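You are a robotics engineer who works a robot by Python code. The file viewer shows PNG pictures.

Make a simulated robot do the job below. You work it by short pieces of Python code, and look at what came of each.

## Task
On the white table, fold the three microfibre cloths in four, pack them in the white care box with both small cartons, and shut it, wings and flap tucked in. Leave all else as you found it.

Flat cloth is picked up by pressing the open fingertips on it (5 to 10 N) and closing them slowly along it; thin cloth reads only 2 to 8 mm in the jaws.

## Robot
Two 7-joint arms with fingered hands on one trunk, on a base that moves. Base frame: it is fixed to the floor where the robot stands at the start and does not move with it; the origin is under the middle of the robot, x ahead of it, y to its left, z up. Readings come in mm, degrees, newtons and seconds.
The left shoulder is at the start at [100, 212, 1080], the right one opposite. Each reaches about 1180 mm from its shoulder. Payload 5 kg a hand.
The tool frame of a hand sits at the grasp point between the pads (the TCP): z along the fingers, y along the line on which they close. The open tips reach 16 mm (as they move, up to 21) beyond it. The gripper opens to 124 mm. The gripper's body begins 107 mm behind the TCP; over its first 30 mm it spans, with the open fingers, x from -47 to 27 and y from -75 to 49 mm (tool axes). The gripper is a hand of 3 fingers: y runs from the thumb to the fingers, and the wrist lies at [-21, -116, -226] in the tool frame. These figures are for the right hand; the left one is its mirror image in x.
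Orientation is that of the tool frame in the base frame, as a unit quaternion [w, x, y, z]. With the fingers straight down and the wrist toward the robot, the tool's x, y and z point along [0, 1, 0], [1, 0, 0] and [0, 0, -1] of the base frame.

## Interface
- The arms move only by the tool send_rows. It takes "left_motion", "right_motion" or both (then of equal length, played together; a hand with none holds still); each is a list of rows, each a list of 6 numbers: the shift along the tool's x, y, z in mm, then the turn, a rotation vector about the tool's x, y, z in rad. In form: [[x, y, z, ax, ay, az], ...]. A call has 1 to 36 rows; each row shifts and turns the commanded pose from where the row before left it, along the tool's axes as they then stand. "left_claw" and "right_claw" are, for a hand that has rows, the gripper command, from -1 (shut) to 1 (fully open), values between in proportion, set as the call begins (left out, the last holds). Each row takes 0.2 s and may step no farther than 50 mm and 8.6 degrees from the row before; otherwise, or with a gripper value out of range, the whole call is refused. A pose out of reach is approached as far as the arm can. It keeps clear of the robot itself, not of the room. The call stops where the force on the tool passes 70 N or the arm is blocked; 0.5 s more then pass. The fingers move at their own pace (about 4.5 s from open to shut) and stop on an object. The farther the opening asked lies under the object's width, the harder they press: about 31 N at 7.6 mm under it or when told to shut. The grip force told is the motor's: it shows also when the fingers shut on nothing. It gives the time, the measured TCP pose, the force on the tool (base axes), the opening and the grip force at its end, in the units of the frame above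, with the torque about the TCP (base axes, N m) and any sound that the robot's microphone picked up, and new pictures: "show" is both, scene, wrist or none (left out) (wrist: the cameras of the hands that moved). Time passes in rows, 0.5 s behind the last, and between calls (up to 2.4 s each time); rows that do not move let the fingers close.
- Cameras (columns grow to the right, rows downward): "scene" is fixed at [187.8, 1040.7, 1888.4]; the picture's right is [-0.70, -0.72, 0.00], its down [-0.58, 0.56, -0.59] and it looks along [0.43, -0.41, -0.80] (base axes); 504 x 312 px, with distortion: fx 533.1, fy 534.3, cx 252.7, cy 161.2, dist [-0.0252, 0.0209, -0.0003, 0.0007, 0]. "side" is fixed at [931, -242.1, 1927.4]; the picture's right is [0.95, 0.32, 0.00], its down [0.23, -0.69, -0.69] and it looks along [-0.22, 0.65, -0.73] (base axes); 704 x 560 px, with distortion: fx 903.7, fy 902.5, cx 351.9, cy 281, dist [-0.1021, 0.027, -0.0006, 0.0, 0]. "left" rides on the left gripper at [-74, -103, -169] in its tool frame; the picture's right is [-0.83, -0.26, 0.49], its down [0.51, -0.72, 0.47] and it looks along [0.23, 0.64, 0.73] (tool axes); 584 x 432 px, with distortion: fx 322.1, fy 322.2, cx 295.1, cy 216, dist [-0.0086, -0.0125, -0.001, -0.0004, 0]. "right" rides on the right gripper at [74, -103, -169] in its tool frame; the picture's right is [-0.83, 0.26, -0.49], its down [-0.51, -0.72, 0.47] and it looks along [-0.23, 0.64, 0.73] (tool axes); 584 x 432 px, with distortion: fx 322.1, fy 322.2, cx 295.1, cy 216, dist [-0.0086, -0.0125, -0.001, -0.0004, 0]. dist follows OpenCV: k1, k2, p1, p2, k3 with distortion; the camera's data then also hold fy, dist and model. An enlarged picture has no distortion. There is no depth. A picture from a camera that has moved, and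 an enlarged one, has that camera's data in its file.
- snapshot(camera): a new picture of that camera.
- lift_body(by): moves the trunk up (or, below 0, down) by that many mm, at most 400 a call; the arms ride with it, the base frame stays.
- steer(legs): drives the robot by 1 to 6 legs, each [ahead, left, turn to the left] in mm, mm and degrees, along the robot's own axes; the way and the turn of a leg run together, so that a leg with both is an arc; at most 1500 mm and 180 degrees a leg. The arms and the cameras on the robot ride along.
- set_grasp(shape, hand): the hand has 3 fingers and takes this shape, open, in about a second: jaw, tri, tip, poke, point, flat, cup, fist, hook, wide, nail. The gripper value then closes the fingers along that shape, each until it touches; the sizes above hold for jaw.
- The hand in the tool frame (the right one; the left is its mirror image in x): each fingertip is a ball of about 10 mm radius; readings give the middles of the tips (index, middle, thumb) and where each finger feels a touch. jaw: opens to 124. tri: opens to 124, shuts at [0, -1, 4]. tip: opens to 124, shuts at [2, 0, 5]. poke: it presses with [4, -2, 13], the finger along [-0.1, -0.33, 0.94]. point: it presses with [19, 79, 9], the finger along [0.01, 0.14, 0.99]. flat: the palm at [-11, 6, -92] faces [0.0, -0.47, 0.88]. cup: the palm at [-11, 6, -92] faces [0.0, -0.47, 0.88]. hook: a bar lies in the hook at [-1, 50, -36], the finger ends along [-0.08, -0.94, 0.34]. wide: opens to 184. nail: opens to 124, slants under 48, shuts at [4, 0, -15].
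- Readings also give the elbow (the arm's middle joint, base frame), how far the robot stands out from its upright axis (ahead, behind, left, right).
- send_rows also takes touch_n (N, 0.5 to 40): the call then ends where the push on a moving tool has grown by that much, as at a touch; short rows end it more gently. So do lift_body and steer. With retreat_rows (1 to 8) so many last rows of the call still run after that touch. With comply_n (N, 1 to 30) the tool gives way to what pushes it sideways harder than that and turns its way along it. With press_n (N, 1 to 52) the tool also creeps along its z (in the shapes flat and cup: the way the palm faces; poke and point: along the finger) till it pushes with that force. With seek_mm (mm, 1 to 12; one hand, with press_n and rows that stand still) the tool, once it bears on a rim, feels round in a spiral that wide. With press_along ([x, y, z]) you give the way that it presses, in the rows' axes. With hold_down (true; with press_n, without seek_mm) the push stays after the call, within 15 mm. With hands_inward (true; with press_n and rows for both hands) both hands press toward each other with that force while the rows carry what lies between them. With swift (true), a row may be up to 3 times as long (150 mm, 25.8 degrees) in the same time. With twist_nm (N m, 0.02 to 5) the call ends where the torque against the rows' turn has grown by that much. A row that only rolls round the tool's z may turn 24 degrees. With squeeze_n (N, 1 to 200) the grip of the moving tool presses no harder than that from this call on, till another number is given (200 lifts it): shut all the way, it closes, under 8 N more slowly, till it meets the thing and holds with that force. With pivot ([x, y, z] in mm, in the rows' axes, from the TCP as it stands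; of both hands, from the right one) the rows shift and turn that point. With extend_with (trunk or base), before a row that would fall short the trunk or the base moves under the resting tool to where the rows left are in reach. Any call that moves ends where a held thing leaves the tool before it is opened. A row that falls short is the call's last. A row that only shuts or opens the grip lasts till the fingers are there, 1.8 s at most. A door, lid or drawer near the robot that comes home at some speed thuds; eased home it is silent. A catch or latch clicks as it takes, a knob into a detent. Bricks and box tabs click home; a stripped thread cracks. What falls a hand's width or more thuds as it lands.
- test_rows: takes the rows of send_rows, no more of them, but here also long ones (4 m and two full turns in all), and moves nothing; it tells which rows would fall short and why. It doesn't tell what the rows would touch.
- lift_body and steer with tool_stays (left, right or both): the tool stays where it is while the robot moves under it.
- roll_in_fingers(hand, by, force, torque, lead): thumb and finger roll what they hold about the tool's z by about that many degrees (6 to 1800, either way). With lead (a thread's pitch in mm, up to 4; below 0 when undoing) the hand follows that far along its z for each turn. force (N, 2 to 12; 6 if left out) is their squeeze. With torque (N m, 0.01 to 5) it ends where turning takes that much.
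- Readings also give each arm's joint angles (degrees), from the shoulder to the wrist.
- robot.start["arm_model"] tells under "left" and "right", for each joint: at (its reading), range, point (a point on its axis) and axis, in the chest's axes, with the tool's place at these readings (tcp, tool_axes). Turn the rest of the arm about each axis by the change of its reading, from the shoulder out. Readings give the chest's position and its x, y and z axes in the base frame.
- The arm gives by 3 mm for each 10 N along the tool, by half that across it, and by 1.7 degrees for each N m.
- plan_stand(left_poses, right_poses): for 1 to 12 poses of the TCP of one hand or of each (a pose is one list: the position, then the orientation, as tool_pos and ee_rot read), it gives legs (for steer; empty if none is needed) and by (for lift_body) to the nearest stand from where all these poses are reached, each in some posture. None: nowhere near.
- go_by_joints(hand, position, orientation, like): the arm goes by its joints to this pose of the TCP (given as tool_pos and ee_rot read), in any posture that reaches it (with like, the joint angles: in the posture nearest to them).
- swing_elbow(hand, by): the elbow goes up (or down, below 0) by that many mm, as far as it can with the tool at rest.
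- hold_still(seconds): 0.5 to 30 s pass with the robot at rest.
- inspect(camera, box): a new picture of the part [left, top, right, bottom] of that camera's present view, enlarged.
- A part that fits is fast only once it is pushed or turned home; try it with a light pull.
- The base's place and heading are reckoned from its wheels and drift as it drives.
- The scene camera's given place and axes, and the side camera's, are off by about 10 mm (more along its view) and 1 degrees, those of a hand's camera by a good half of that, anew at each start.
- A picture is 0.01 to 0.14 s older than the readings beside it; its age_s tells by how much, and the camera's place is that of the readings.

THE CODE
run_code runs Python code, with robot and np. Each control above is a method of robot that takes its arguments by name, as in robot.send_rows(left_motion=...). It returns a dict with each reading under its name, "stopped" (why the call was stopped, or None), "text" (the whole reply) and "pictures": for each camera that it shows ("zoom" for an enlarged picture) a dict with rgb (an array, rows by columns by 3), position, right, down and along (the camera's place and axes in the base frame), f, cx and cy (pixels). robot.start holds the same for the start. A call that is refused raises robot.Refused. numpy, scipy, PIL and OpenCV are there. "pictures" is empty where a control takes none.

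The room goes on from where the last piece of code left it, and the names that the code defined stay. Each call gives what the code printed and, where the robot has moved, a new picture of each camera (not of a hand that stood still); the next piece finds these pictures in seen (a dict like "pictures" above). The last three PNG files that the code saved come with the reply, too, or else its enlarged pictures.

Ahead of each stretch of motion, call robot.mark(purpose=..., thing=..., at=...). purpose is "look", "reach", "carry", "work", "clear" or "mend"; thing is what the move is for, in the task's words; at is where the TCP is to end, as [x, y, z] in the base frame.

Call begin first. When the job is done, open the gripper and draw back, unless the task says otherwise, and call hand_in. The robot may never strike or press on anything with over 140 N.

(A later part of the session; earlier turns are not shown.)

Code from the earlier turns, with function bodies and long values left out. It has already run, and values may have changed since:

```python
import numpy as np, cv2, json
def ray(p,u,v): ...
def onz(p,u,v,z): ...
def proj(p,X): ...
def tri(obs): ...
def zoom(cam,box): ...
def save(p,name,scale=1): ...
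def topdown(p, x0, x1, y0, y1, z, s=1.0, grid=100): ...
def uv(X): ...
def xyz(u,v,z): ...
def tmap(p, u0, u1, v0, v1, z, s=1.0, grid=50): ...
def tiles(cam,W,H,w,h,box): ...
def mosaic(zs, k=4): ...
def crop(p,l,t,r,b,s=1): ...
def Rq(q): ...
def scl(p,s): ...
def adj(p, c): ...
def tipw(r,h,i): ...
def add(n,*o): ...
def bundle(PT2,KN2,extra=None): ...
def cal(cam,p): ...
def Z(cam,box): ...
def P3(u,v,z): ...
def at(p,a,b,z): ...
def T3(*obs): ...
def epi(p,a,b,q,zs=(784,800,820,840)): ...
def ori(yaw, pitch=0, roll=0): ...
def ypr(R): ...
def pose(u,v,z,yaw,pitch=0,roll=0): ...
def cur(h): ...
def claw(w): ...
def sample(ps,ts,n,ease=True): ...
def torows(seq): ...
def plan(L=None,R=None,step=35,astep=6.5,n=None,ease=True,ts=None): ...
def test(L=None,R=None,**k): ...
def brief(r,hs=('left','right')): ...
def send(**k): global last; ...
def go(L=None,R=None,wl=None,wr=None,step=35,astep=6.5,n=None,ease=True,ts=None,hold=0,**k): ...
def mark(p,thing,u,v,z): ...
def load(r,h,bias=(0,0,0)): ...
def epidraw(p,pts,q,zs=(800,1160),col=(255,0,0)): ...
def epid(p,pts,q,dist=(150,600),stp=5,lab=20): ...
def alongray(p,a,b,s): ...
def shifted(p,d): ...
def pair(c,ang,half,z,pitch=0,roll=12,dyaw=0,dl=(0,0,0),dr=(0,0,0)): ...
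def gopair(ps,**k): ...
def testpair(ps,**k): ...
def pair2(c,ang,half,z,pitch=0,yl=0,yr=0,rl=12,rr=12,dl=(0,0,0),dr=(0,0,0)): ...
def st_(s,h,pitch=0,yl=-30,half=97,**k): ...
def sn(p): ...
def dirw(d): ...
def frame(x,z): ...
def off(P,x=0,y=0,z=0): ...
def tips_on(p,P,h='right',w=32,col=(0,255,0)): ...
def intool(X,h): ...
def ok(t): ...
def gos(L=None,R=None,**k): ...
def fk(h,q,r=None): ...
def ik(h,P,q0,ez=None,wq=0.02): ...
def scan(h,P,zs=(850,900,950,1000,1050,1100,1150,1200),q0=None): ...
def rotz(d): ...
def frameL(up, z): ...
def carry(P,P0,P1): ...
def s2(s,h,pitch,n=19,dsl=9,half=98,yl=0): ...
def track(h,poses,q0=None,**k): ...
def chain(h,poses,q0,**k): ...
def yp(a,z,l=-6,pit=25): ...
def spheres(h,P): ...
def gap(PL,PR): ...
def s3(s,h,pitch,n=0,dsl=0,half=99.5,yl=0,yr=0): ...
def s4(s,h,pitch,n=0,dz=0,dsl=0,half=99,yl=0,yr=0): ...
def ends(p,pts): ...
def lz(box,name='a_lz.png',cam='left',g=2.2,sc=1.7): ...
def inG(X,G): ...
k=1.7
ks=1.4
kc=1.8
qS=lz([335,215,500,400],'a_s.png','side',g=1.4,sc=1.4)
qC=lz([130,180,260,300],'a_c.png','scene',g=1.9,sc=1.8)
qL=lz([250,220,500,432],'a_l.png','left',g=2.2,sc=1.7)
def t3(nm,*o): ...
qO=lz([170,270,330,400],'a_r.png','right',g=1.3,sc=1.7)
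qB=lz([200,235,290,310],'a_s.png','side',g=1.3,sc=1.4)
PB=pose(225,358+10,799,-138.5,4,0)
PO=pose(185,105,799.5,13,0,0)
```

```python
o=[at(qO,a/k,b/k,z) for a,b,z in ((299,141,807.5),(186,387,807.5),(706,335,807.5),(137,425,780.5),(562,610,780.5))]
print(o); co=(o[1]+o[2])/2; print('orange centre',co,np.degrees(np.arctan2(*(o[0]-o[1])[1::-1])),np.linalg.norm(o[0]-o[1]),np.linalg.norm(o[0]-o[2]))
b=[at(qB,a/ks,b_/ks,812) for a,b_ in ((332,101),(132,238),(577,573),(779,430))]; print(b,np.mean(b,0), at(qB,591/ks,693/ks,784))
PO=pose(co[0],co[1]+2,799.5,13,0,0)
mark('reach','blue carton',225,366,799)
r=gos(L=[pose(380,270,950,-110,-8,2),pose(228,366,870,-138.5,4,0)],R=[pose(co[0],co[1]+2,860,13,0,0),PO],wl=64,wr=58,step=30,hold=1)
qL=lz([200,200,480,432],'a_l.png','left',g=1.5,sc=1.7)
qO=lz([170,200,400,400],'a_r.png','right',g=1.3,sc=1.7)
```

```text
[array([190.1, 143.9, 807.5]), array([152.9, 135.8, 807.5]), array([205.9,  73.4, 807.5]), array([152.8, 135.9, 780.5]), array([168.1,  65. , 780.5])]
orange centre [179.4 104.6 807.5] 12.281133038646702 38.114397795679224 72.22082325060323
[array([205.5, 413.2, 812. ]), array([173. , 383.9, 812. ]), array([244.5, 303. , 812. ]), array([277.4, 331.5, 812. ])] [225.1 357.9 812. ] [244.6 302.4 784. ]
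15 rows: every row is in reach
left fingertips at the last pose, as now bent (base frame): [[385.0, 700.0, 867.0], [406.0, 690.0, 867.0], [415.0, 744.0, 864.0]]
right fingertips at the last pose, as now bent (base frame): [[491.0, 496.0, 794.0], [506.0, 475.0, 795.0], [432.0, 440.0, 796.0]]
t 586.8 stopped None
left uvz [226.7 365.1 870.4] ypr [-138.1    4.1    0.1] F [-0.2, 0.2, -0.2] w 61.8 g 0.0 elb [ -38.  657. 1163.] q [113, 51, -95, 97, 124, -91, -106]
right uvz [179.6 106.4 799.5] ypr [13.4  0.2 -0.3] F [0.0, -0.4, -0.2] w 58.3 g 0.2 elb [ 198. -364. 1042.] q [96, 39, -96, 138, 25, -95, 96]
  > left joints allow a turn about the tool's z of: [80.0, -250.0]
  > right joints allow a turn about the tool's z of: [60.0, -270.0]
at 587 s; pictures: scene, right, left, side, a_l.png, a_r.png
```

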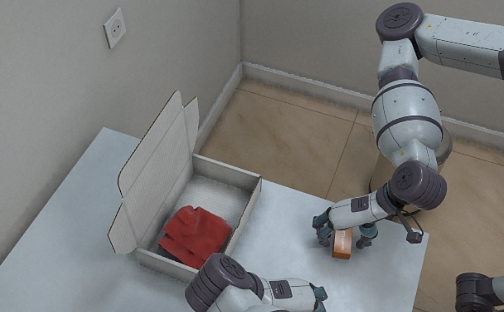

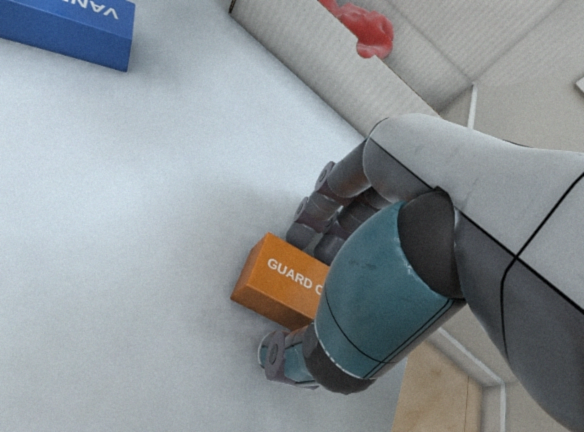

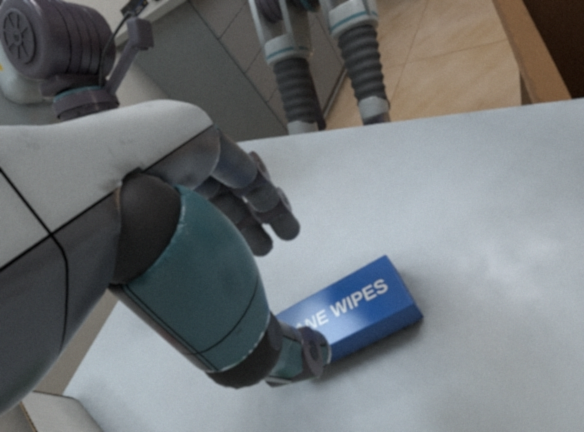

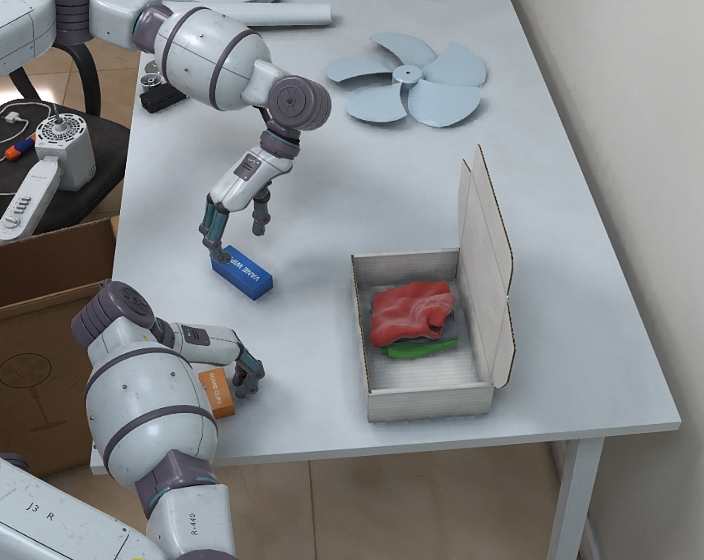

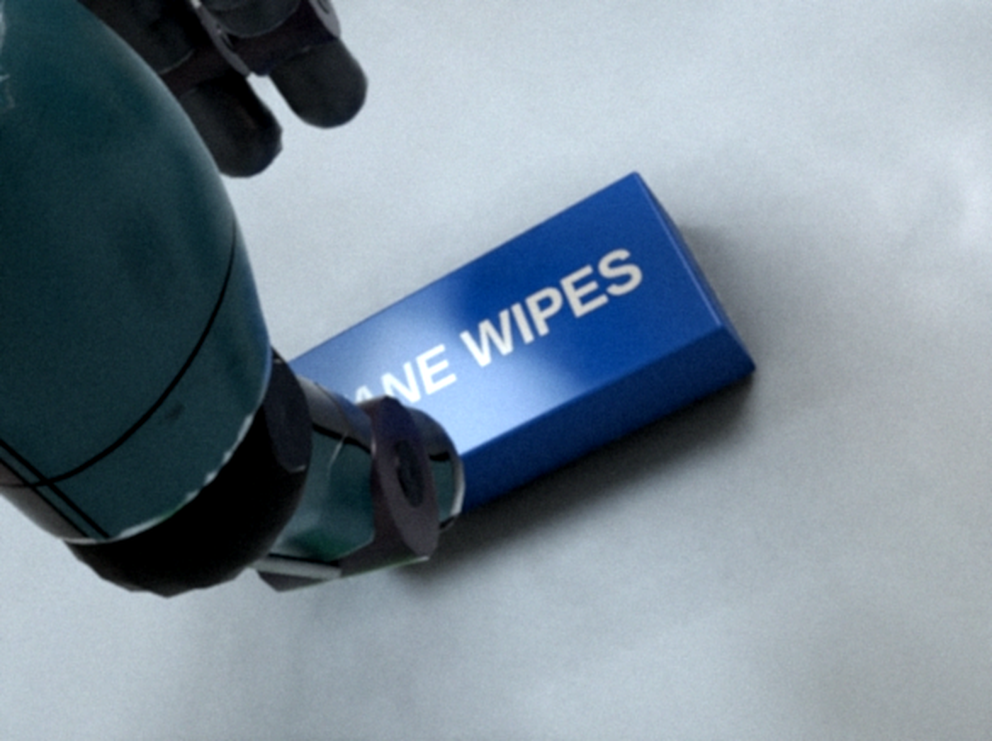

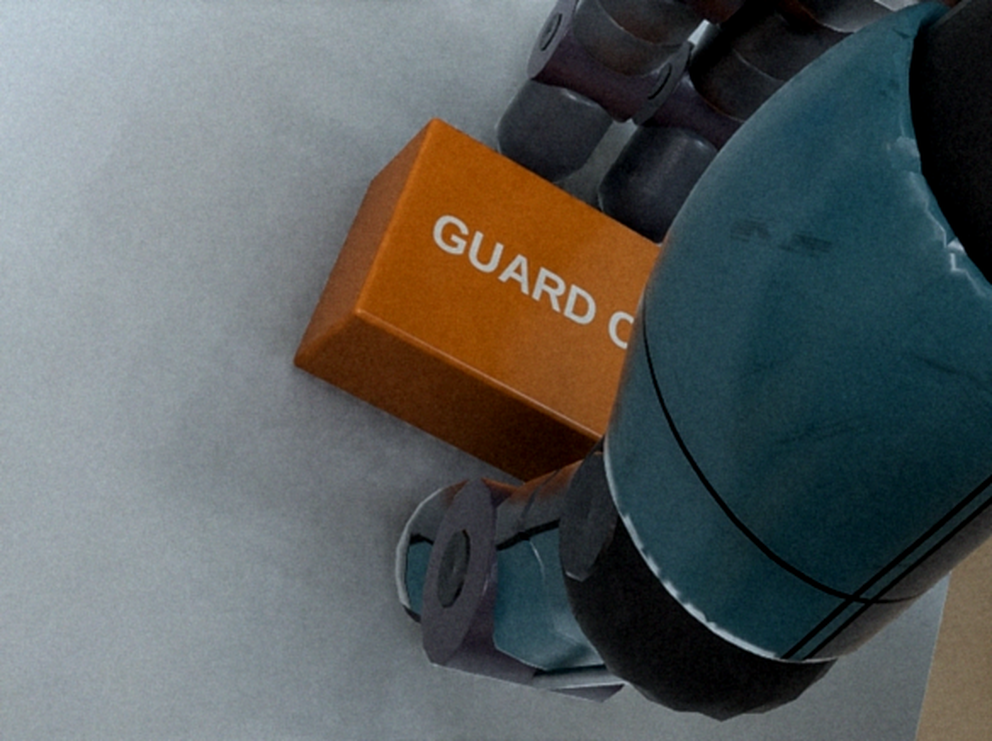

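```python
for zt in (805,809):
    c1=at(qL,637/k,172/k,zt); c2=at(qL,722/k,327/k,zt); c3=at(qL,755/k,369/k,zt-28); c4=at(qL,290/k,360/k,zt)
    d=(c4-c1)/np.linalg.norm(c4-c1); cb=(c1+c2)/2+54*d; print(zt,c1,c2,c3,np.linalg.norm(c2-c1),np.degrees(np.arctan2(d[1],d[0])),cb)
print([at(qO,a/k,b/k,807.5) for a,b in ((435,118),(358,312))])
im=tips_on(qL,pose(cb[0],cb[1],799,-138.5,4,0),'left',62,col=(0,255,0)); save(im,'a_l.png',1.7)
```

```text
805 [171.3 392.7 805. ] [204.  421.8 805. ] [204.2 422.4 777. ] 43.755740841682496 -47.8552115775658 [223.9 367.2 805. ]
809 [173.  394.5 809. ] [205.1 423.  809. ] [205.2 423.6 781. ] 42.96903309760698 -47.85521157756584 [225.3 368.7 809. ]
[array([188.9, 143.9, 807.5]), array([152. , 135.7, 807.5])]
at 587 s; pictures: a_l.png
```

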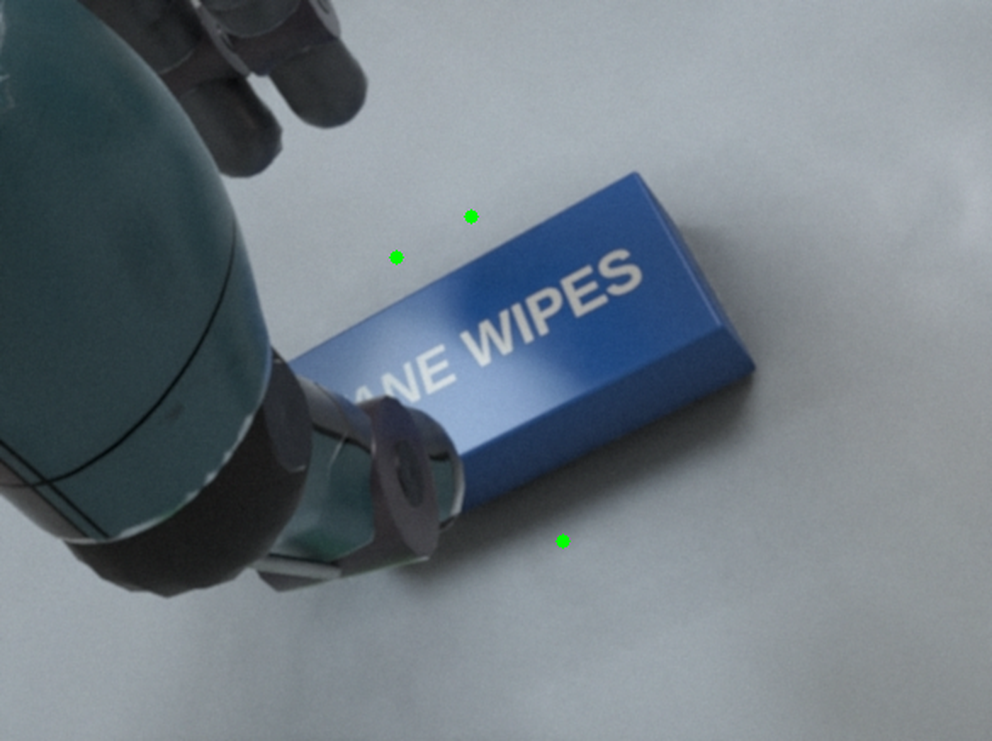

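```python
PB=pose(224.5,367.7,799,-138,4,0)
r=gos(L=[PB],step=18)
r=send(left_motion=[[0.]*6]*10,right_motion=[[0.]*6]*10,left_claw=-1,right_claw=-1,squeeze_n=6)
print(r['left_fingertips'],r['right_fingertips'])
qL=lz([170,170,480,400],'a_l.png','left',g=1.5,sc=1.7)
qO=lz([170,200,400,400],'a_r.png','right',g=1.3,sc=1.7)
```

```text
6 rows: every row is in reach
left fingertips at the last pose, as now bent (base frame): [[375.0, 688.0, 797.0], [397.0, 677.0, 797.0], [417.0, 759.0, 792.0]]
t 588.4 stopped None
left uvz [224.4 367.1 798.9] ypr [-138.2    4.1   -0.1] F [-0.5, 0.1, -0.1] w 61.8 g 0.1 elb [ -34.  650. 1133.] q [108, 50, -96, 94, 121, -88, -110]
  > left joints allow a turn about the tool's z of: [80.0, -250.0]
t 591.8 stopped None
left uvz [224.3 367.3 799. ] ypr [-138.1    4.1   -0.1] F [-0.4, 0.0, 0.1] w 41.5 g 6.1 elb [ -34.  650. 1133.] q [108, 50, -96, 94, 121, -88, -110]
right uvz [179.5 106.5 799.5] ypr [13.4  0.2 -0.3] F [0.0, -0.6, -0.2] w 35.4 g 6.2 elb [ 198. -364. 1042.] q [96, 39, -96, 138, 25, -95, 96]
  > left_mean force: [-0.24, -0.01, -0.07]
  > left_touch: [[-8.8, 22.4, 4.6], [14.7, 20.7, 3.7], [-0.2, -22.6, 4.0]]
  > right_mean force: [-0.03, -0.51, -0.29]
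  > right_touch: [[9.1, 18.6, 5.5], [-16.1, 18.4, 4.4], [-0.5, -21.2, 3.9]]
  > left joints allow a turn about the tool's z of: [80.0, -250.0]
  > right joints allow a turn about the tool's z of: [60.0, -270.0]
[[-9.3, 29.6, 4.7], [15.1, 29.4, 4.7], [0.1, -32.2, 3.2]] [[9.2, 27.3, 5.3], [-15.4, 26.0, 4.7], [0.1, -29.8, 4.2]]
at 592 s; pictures: scene, right, left, side, a_l.png, a_r.png
```

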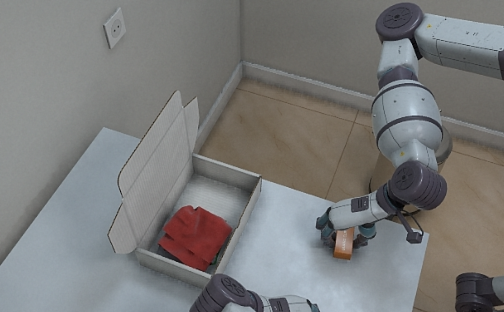

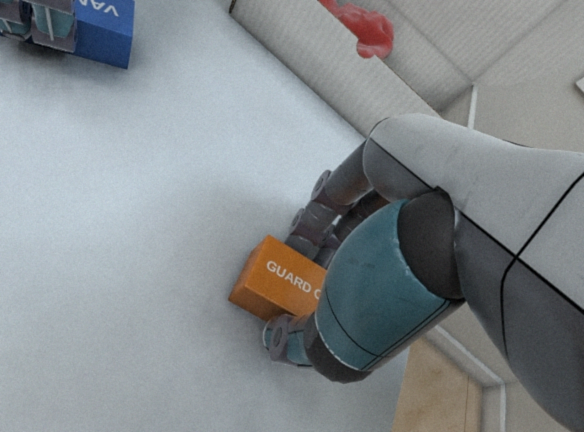

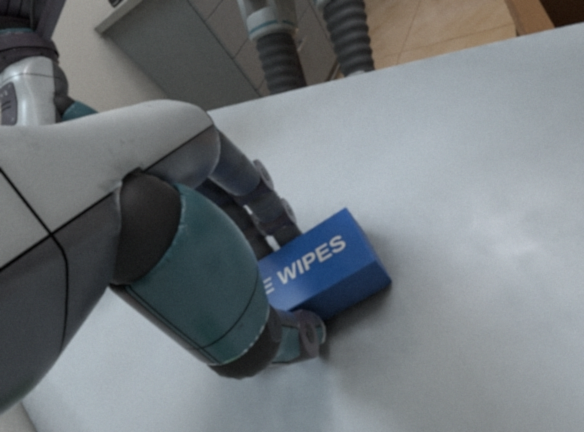

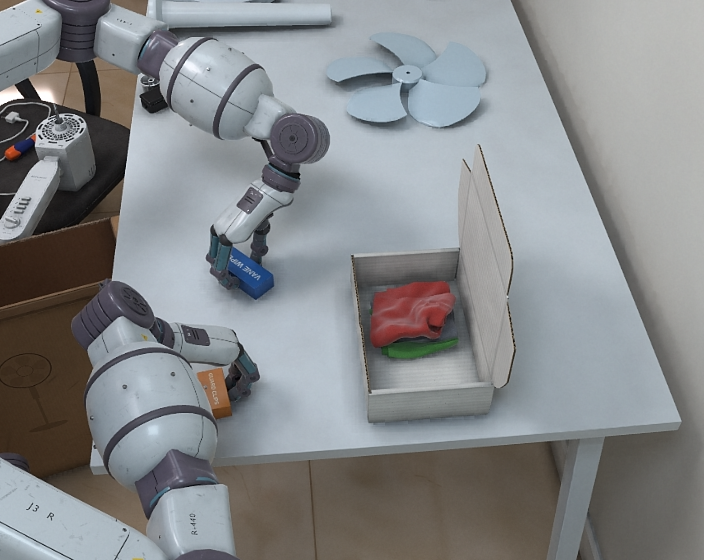

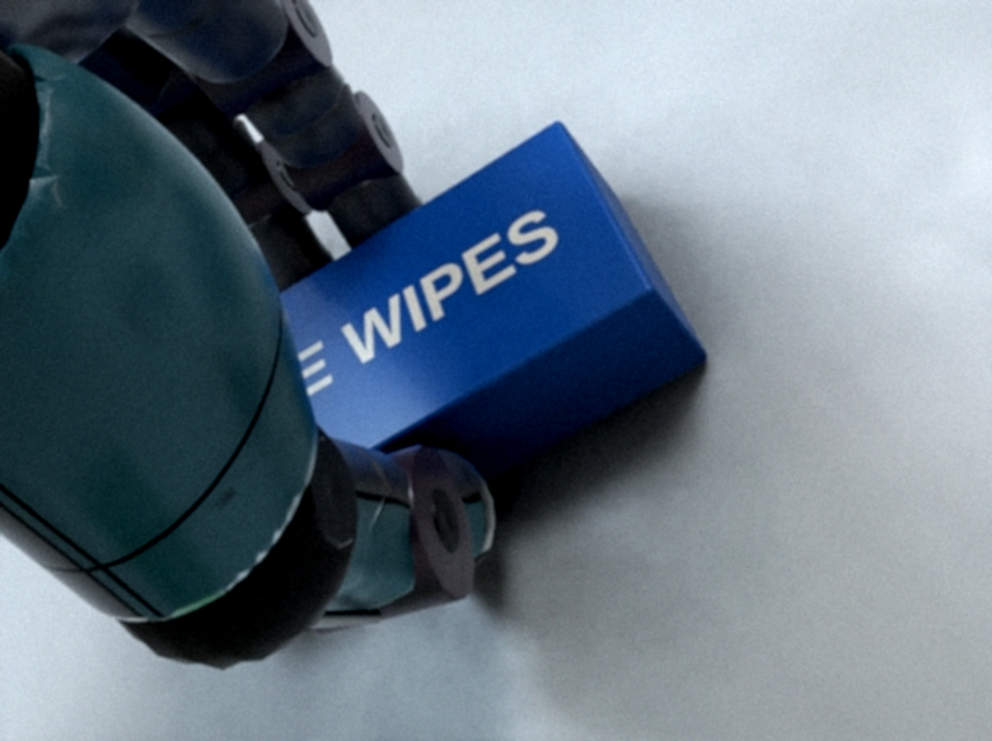

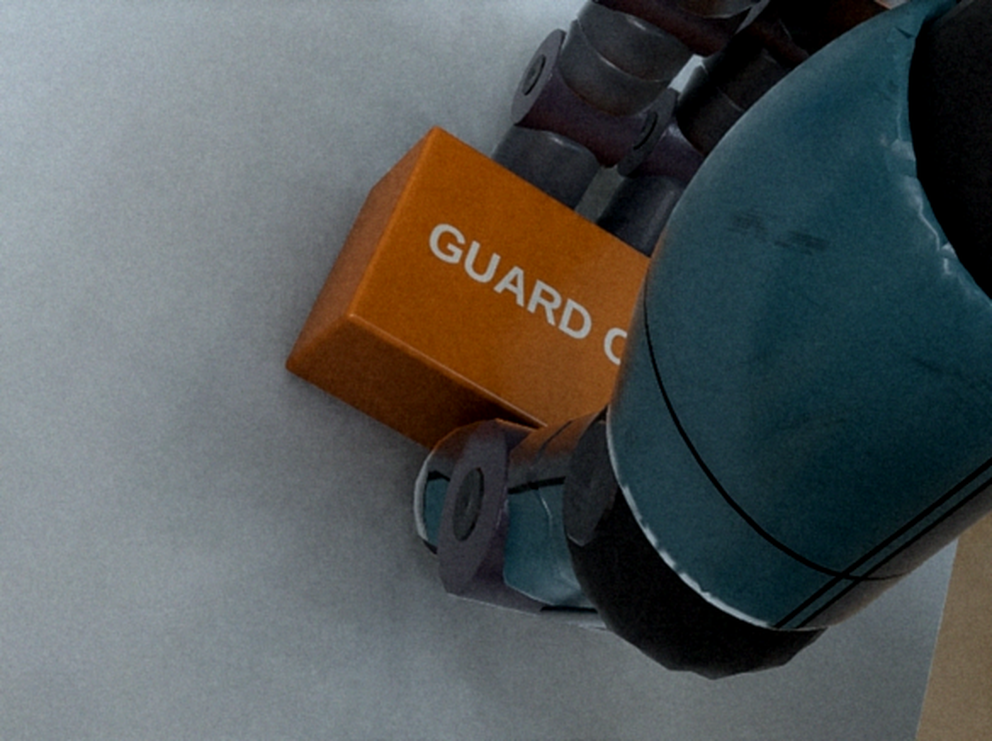

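```python
mark('carry','blue carton',490,132,803)
Ls=[pose(240,352,865,-134,4,0),pose(370,240,908,-110,4,0),pose(490,134,886,-90,4,0)]
Rs=[pose(180,104,840,18,0,0),pose(195,92,880,40,0,0),pose(225,85,900,60,0,0)]
rows,seqs=plan(Ls,Rs,step=30); print(min(gap(a,b) for a,b in zip(seqs['left'],seqs['right'])))
r=gos(Ls,Rs,step=30,hold=2)
qL=lz([150,60,480,400],'a_l.png','left',g=1.9,sc=1.7)
qS=lz([335,215,520,430],'a_s.png','side',g=1.4,sc=1.4)
```

```text
133.3028817257925
18 rows: every row is in reach
left fingertips at the last pose, as now bent (base frame): [[742.0, 584.0, 883.0], [763.0, 595.0, 883.0], [725.0, 644.0, 881.0]]
right fingertips at the last pose, as now bent (base frame): [[509.0, 491.0, 895.0], [534.0, 488.0, 895.0], [512.0, 434.0, 896.0]]
t 596.1 stopped None
left uvz [490.  134.1 885.7] ypr [-90.    4.1   0.1] F [-0.1, 0.1, -1.0] w 40.9 g 5.4 elb [ 128.  482. 1160.] q [114, 22, -94, 67, 126, -62, -68]
right uvz [225.2  84.6 899.9] ypr [59.7 -0.   0.2] F [-0.2, -0.4, -0.8] w 35.4 g 6.1 elb [ 163. -468. 1159.] q [112, 54, -93, 134, 58, -56, 40]
  > left_mean force: [-0.09, -0.16, -0.97]
  > left_touch: [[-9.4, 22.4, 4.1], [15.4, 21.4, 3.7], [1.0, -23.1, 3.9]]
  > right_mean force: [-0.16, -0.44, -0.84]
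  > right_touch: [[8.5, 18.3, 4.8], [-16.2, 17.3, 4.8], [0.4, -20.4, 4.7]]
  > left joints allow a turn about the tool's z of: [110.0, -50.0]
  > right joints allow a turn about the tool's z of: [120.0, -210.0]
at 596 s; pictures: scene, right, left, side, a_l.png, a_s.png
```

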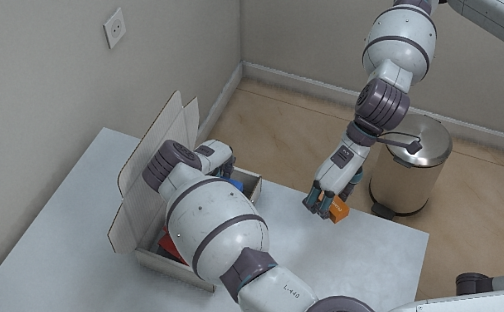

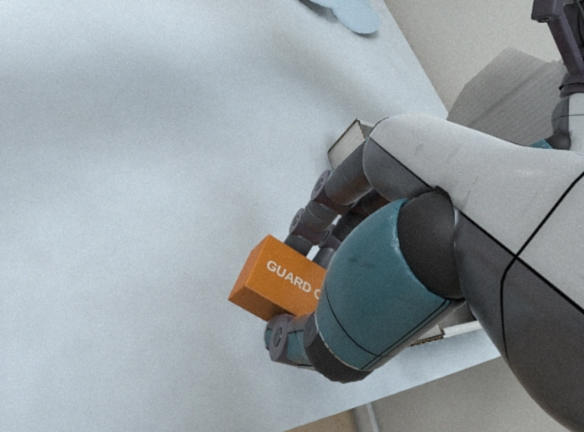

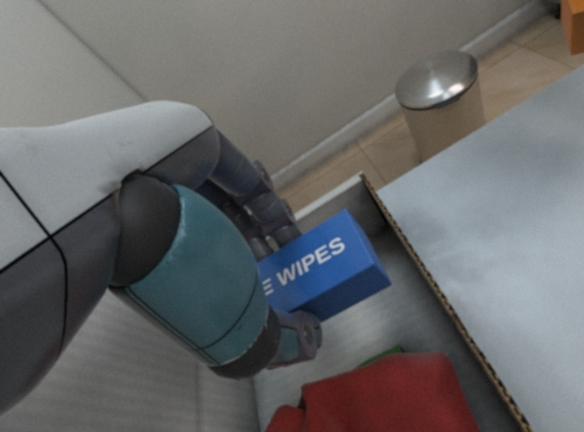

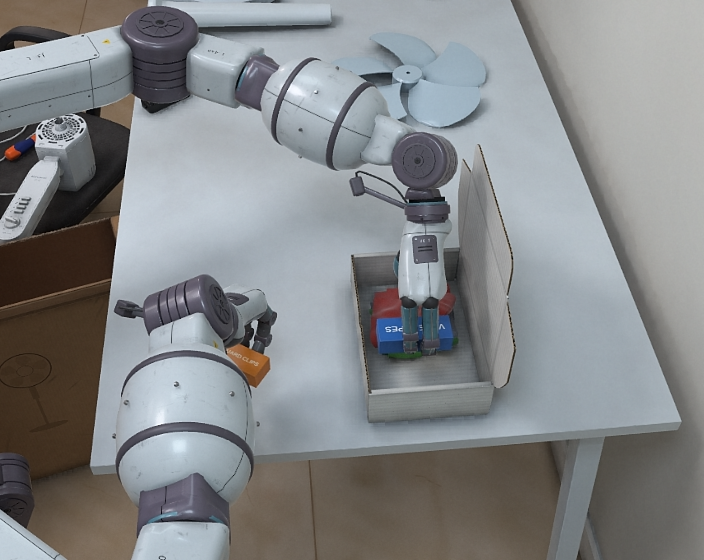

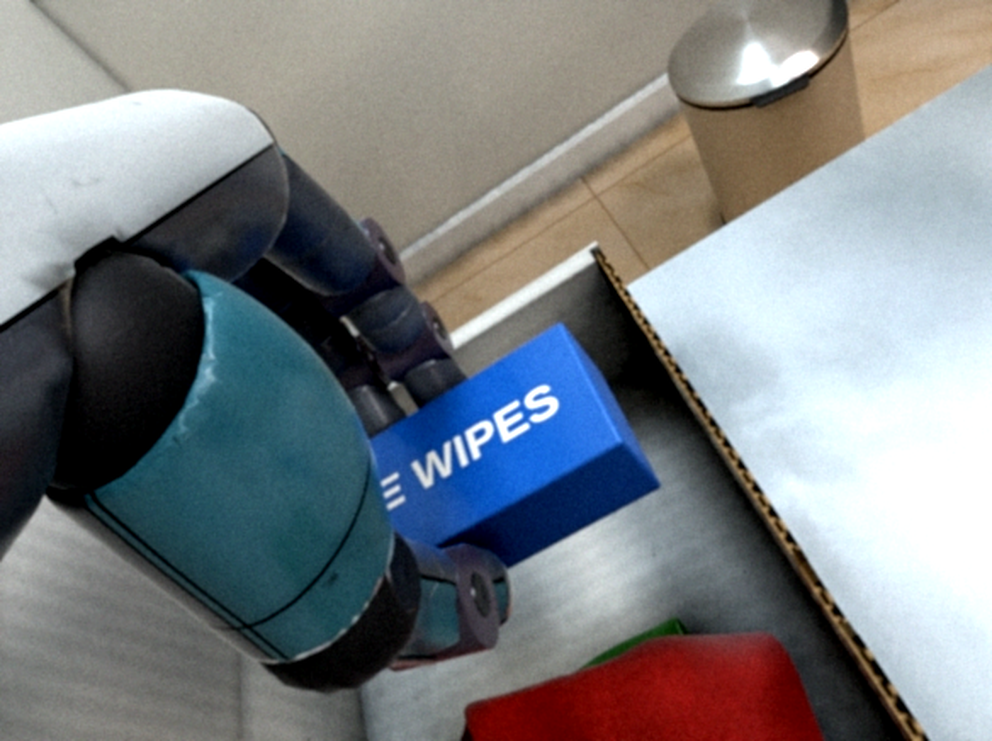

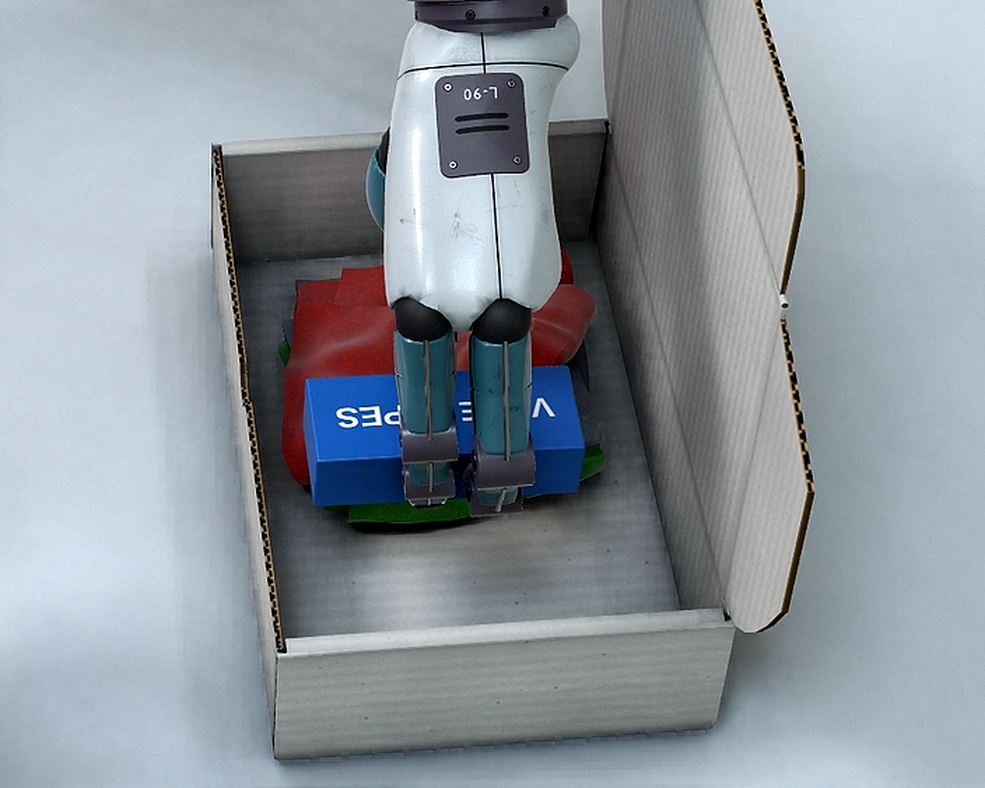

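```python
ends(qL,dict(wall_in=(594/k,257/k,851),wall_in2=(455/k,347/k,851),wall_out=(592/k,243/k,851),red1=(660/k,636/k,822),red2=(467/k,705/k,832),green=(680/k,620/k,790)))
ends(qS,dict(a=(303/ks,379/ks,899),b=(568/ks,367/ks,899),c=(585/ks,447/ks,899),d=(316/ks,461/ks,899),wall_in=(285/ks,638/ks,857),wall_in2=(722/ks,607/ks,857),wall_out=(275/ks,655/ks,857)))
X,e=T3((qL,560/k,324/k),(qS,316/ks,461/ks)); print(X,e)
print(at(qL,560/k,324/k,893))
```

```text
wall_in [419.1  54.2 851. ]
wall_in2 [483.5  56.5 851. ]
wall_out [417.   47.1 851. ]
red1 [460.8 177.1 822. ]
red2 [523.7 175.  832. ]
green [458.2 165.1 790. ]
a [431.6 147.5 899. ]
b [540.5 144.6 899. ]
c [540.5 102.  899. ]
d [432.1 104.2 899. ]
wall_in [414.8  49.2 857. ]
wall_in2 [590.8  49.2 857. ]
wall_out [410.   41.3 857. ]
[435.2 110.8 891.1] [2.1, 2.1]
[437.1 112.2 893. ]
at 596 s; pictures: none, as the robot has not moved
```

```python
r=gos(L=[pose(492,124,860,-90,4,0),pose(492,124,810,-90,4,0)],step=16)
r=go(L=[pose(492,124,797,-90,4,0)],n=7,ease=False,touch_n=2.5)
print(r.get('left_touch'))
qS=lz([335,215,520,430],'a_s.png','side',g=1.4,sc=1.4)
qL=lz([150,60,480,400],'a_l.png','left',g=2.2,sc=1.7)
```

```text
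7 rows: every row is in reach
left fingertips at the last pose, as now bent (base frame): [[747.0, 576.0, 807.0], [769.0, 586.0, 807.0], [731.0, 636.0, 805.0]]
t 597.8 stopped None
left uvz [492.  124.  810.5] ypr [-90.1   4.1   0.1] F [-0.2, 0.9, 0.2] w 40.9 g 5.7 elb [ 132.  463. 1116.] q [109, 20, -94, 63, 124, -60, -72]
  > left_touch: [[-8.8, 22.3, 4.9], [15.0, 22.1, 4.0], [0.7, -23.0, 4.2]]
  > right_touch: [[8.8, 19.0, 4.5], [-16.4, 17.7, 5.3], [-0.1, -20.9, 3.2]]
  > left joints allow a turn about the tool's z of: [100.0, -40.0]
t 599.7 stopped stopped in row 7 (left hand): the force on the tool changed by as much as was asked; the commanded pose now lies on the row's line, as far along as the tool got
left uvz [491.4 123.4 801.3] ypr [-90.1   3.8   0. ] F [-0.2, 0.1, -0.1] w 41.5 g 6.0 elb [ 133.  460. 1115.] q [109, 19, -95, 63, 124, -60, -72]
  > left_touch: [[-9.5, 22.5, 4.5], [15.1, 20.0, 4.3], [0.8, -22.7, 3.9]]
  > right_touch: [[9.8, 18.5, 4.1], [-15.6, 18.2, 5.4], [0.4, -21.4, 3.5]]
  > left joints allow a turn about the tool's z of: [100.0, -40.0]
  > stopped in row 7 (left hand): the force on the tool changed by as much as was asked; the commanded pose now lies on the row's line, as far along as the tool got
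[[-9.5, 22.5, 4.5], [15.1, 20.0, 4.3], [0.8, -22.7, 3.9]]
at 600 s; pictures: scene, left, side, a_s.png, a_l.png
```

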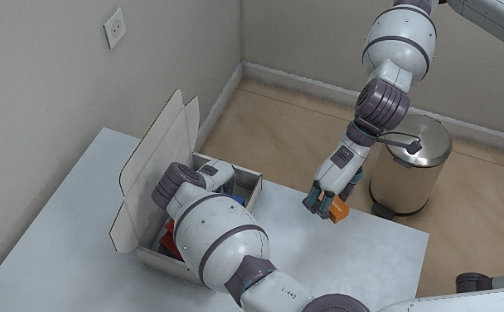

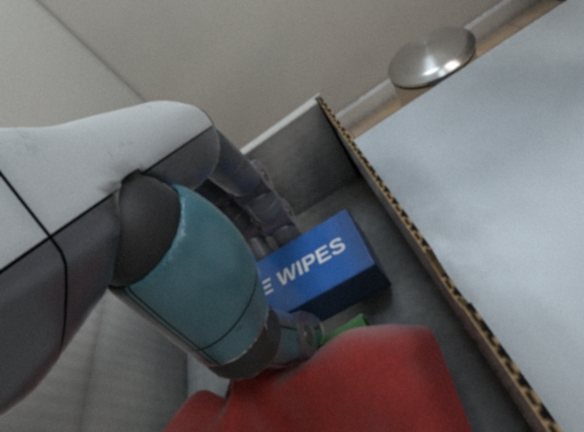

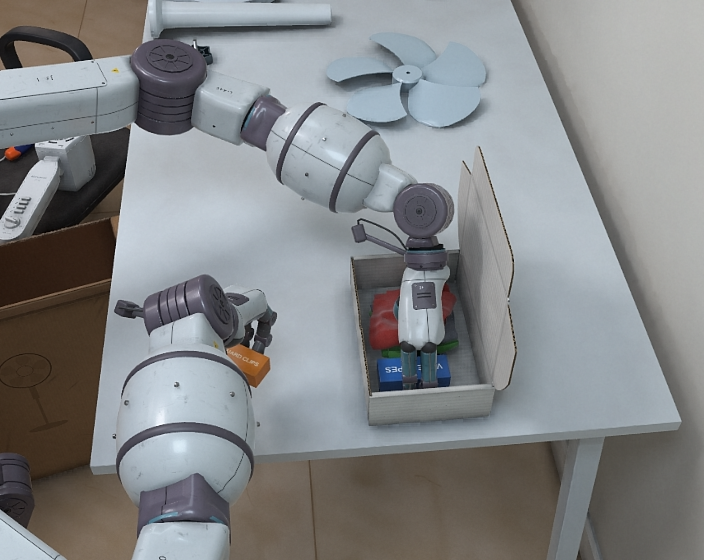

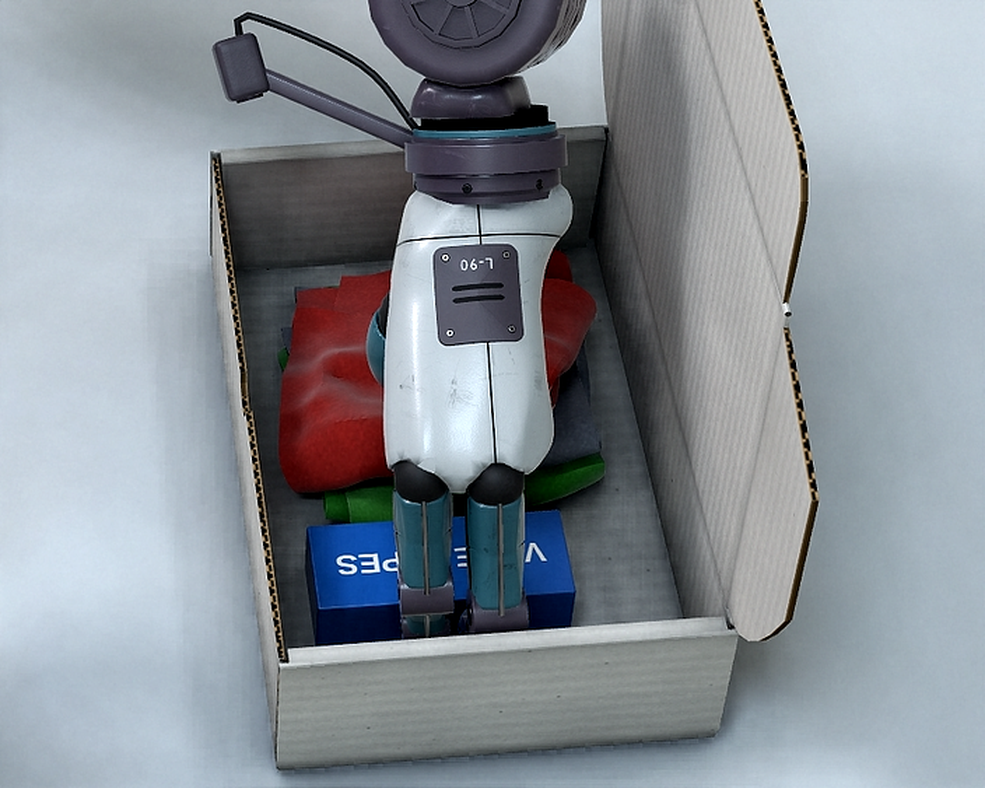

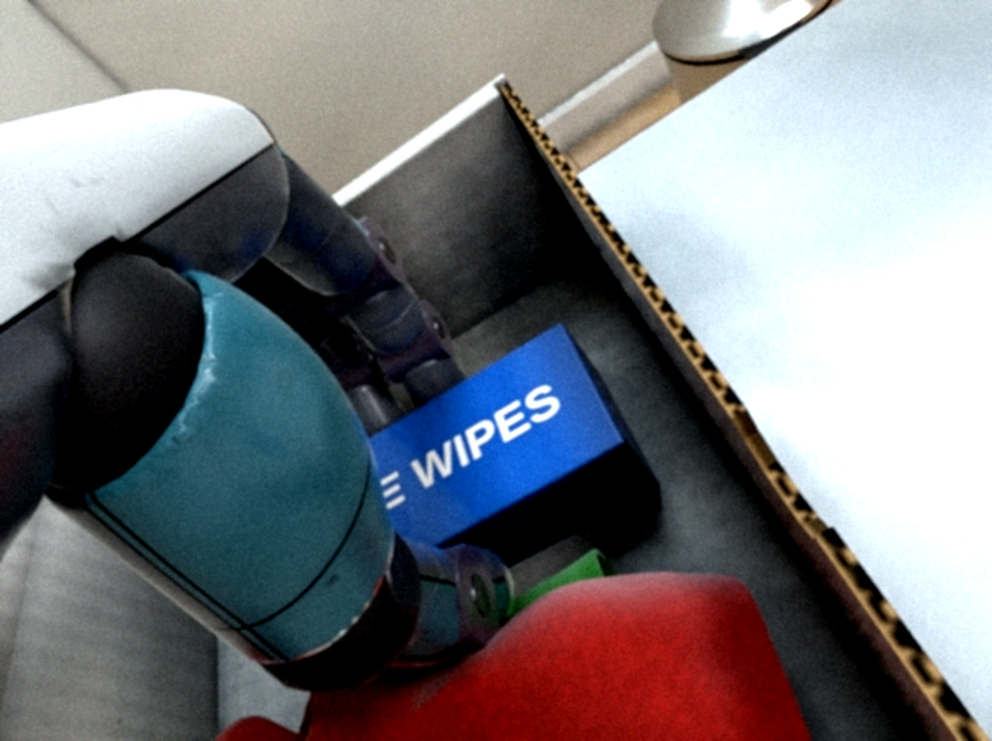

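```python
mark('clear','blue carton',430,400,950)
r=go(L=[pose(491.5,125.5,802.5,-90,7,0)],wl=49,n=3,hold=2)
r=gos(L=[pose(491.5,127,835,-90,7,0),pose(490,132,892,-90,6,0)],step=18)
qS=lz([335,215,520,430],'a_s.png','side',g=1.4,sc=1.4)
qL=lz([150,60,480,400],'a_l.png','left',g=2.0,sc=1.7)
```

```text
t 600.8 stopped None
left uvz [491.8 125.9 802.3] ypr [-89.9   6.9  -0.2] F [-0.3, -0.1, -0.1] w 49.6 g 0.0 elb [ 128.  466. 1104.] q [108, 20, -93, 62, 126, -60, -74]
  > left_mean force: [-0.31, -0.29, -0.07]
  > right_mean force: [-0.02, -0.43, -0.71]
  > right_touch: [[8.4, 19.3, 5.1], [-15.5, 17.6, 5.2], [-0.3, -22.0, 4.1]]
  > left joints allow a turn about the tool's z of: [100.0, -40.0]
7 rows: every row is in reach
left fingertips at the last pose, as now bent (base frame): [[744.0, 579.0, 891.0], [767.0, 589.0, 891.0], [724.0, 646.0, 886.0]]
t 602.7 stopped None
left uvz [490.  132.  891.8] ypr [-89.9   6.3  -0.1] F [-0.3, -0.1, 0.1] w 49.6 g 0.1 elb [ 126.  485. 1155.] q [114, 23, -92, 67, 127, -62, -68]
  > right_touch: [[8.3, 19.2, 4.8], [-16.1, 18.7, 5.0], [-0.1, -20.8, 4.7]]
  > left joints allow a turn about the tool's z of: [110.0, -50.0]
at 603 s; pictures: scene, left, side, a_s.png, a_l.png
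```

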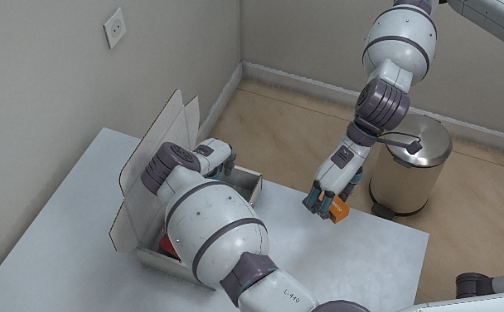

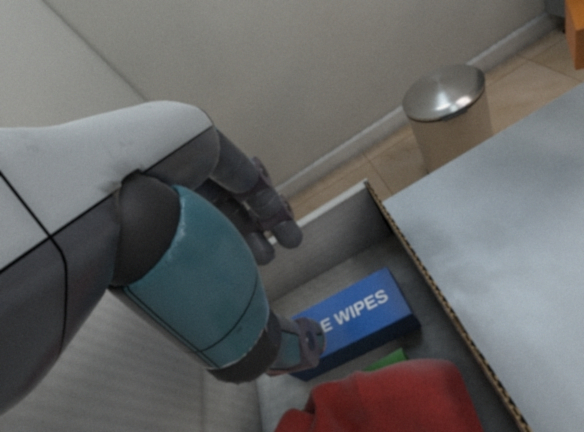

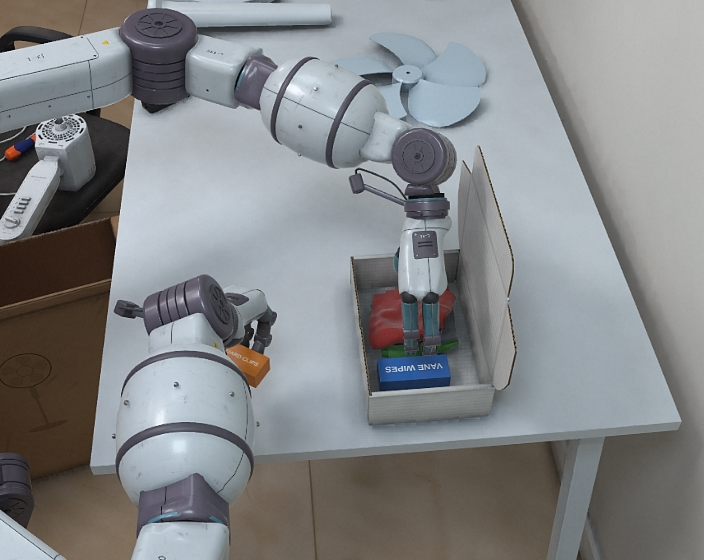

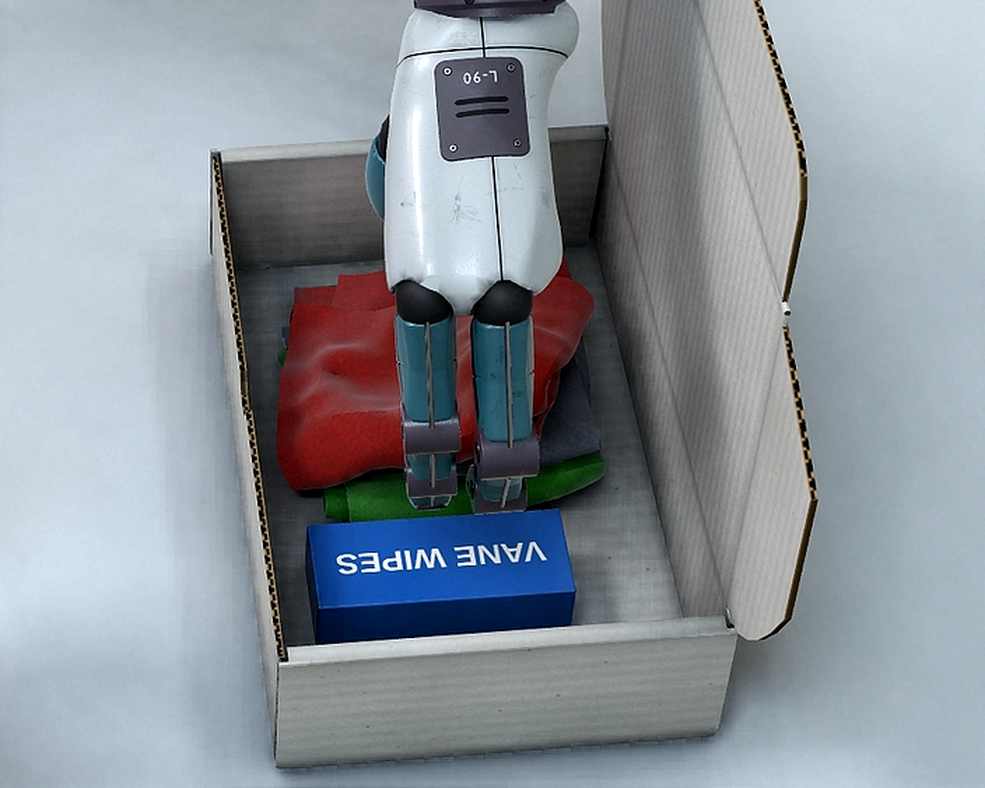

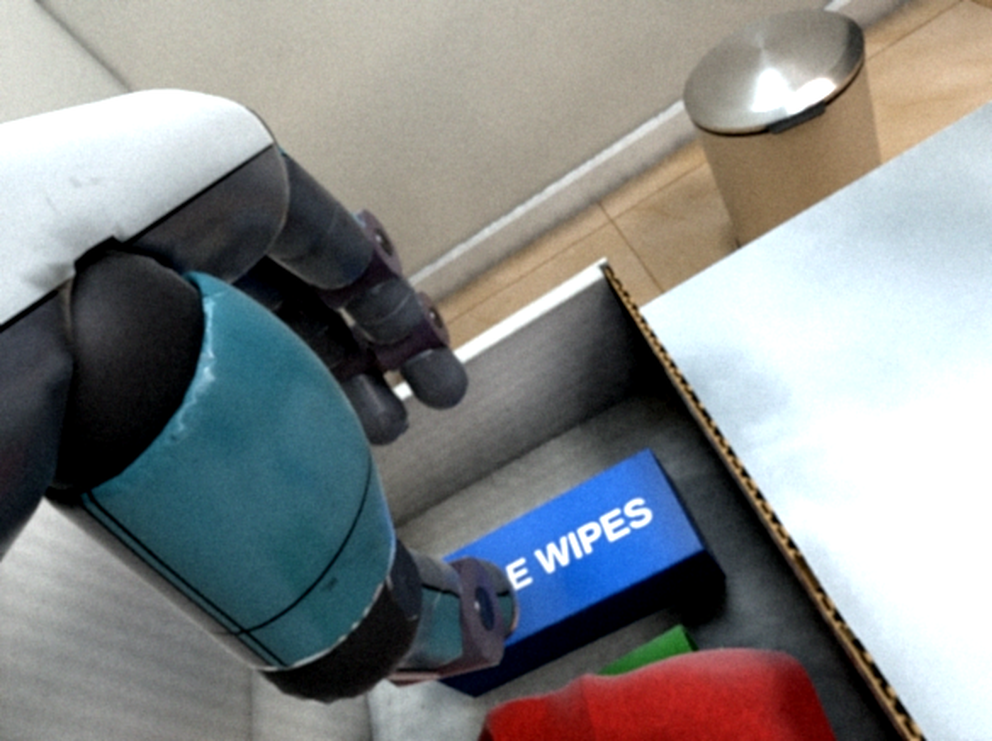

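```python
bb=np.array([at(qS,a/ks,b/ks,814.5) for a,b in ((306,526),(562,510),(577,591),(317,608))]); print(bb,bb.mean(0))
cbx=bb.mean(0)
Ls=[pose(470,290,950,-65,5,-8),pose(490,420,985,-28,3,-30),pose(545,470,1005,0,0,-55)]
Rs=[pose(270,90,905,68,0,0),pose(390,100,908,82,0,0),pose(cbx[0],cbx[1],880,90,0,0)]
rows,seqs=plan(Ls,Rs,step=30); print([round(gap(a,b)) for a,b in zip(seqs['left'],seqs['right'])])
mark('carry','orange carton',cbx[0],cbx[1],830)
r=gos(Ls,Rs,step=30,wl=26,hold=2)
qS=lz([335,215,520,430],'a_s.png','side',g=1.4,sc=1.4)
qR=lz([120,120,420,432],'a_r.png','right',g=1.7,sc=1.7)
qC=lz([100,70,290,300],'a_c.png','scene',g=1.5,sc=2.2)
```

```text
[[433.8 137.5 814.5]
 [543.7 136.7 814.5]
 [543.   93.5 814.5]
 [433.7  94.2 814.5]] [488.5 115.5 814.5]
[176, 175, 175, 174, 173, 174, 178, 184, 192, 202, 213, 223, 234, 244, 255, 265, 273, 280, 287, 292, 296, 298, 300, 300, 301]
24 rows: every row is in reach
left fingertips at the last pose, as now bent (base frame): [[687.0, 950.0, 1012.0], [681.0, 963.0, 991.0], [621.0, 928.0, 1005.0]]
right fingertips at the last pose, as now bent (base frame): [[724.0, 619.0, 876.0], [748.0, 629.0, 876.0], [756.0, 571.0, 877.0]]
t 608.1 stopped None
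left uvz [ 544.3  469.6 1007.2] ypr [ -0.2   0.3 -54.8] F [-0.2, -0.9, -0.5] w 27.8 g 0.1 elb [ -13.  638. 1146.] q [110, 47, -82, 60, 140, -50, -3]
right uvz [488.3 116.1 880.6] ypr [89.8  0.1 -0. ] F [0.0, -0.6, -0.9] w 35.4 g 5.7 elb [ 233. -345. 1140.] q [111, 37, -87, 82, 107, -56, -42]
  > left_mean force: [0.0, -0.96, -0.61]
  > right_mean force: [-0.25, -0.62, -0.95]
  > right_touch: [[9.1, 19.4, 4.9], [-15.4, 17.7, 4.7], [0.2, -20.9, 5.0]]
  > left joints allow a turn about the tool's z of: [50.0, -110.0]
  > right joints allow a turn about the tool's z of: [200.0, -130.0]
at 608 s; pictures: scene, right, left, side, a_s.png, a_r.png, a_c.png
```

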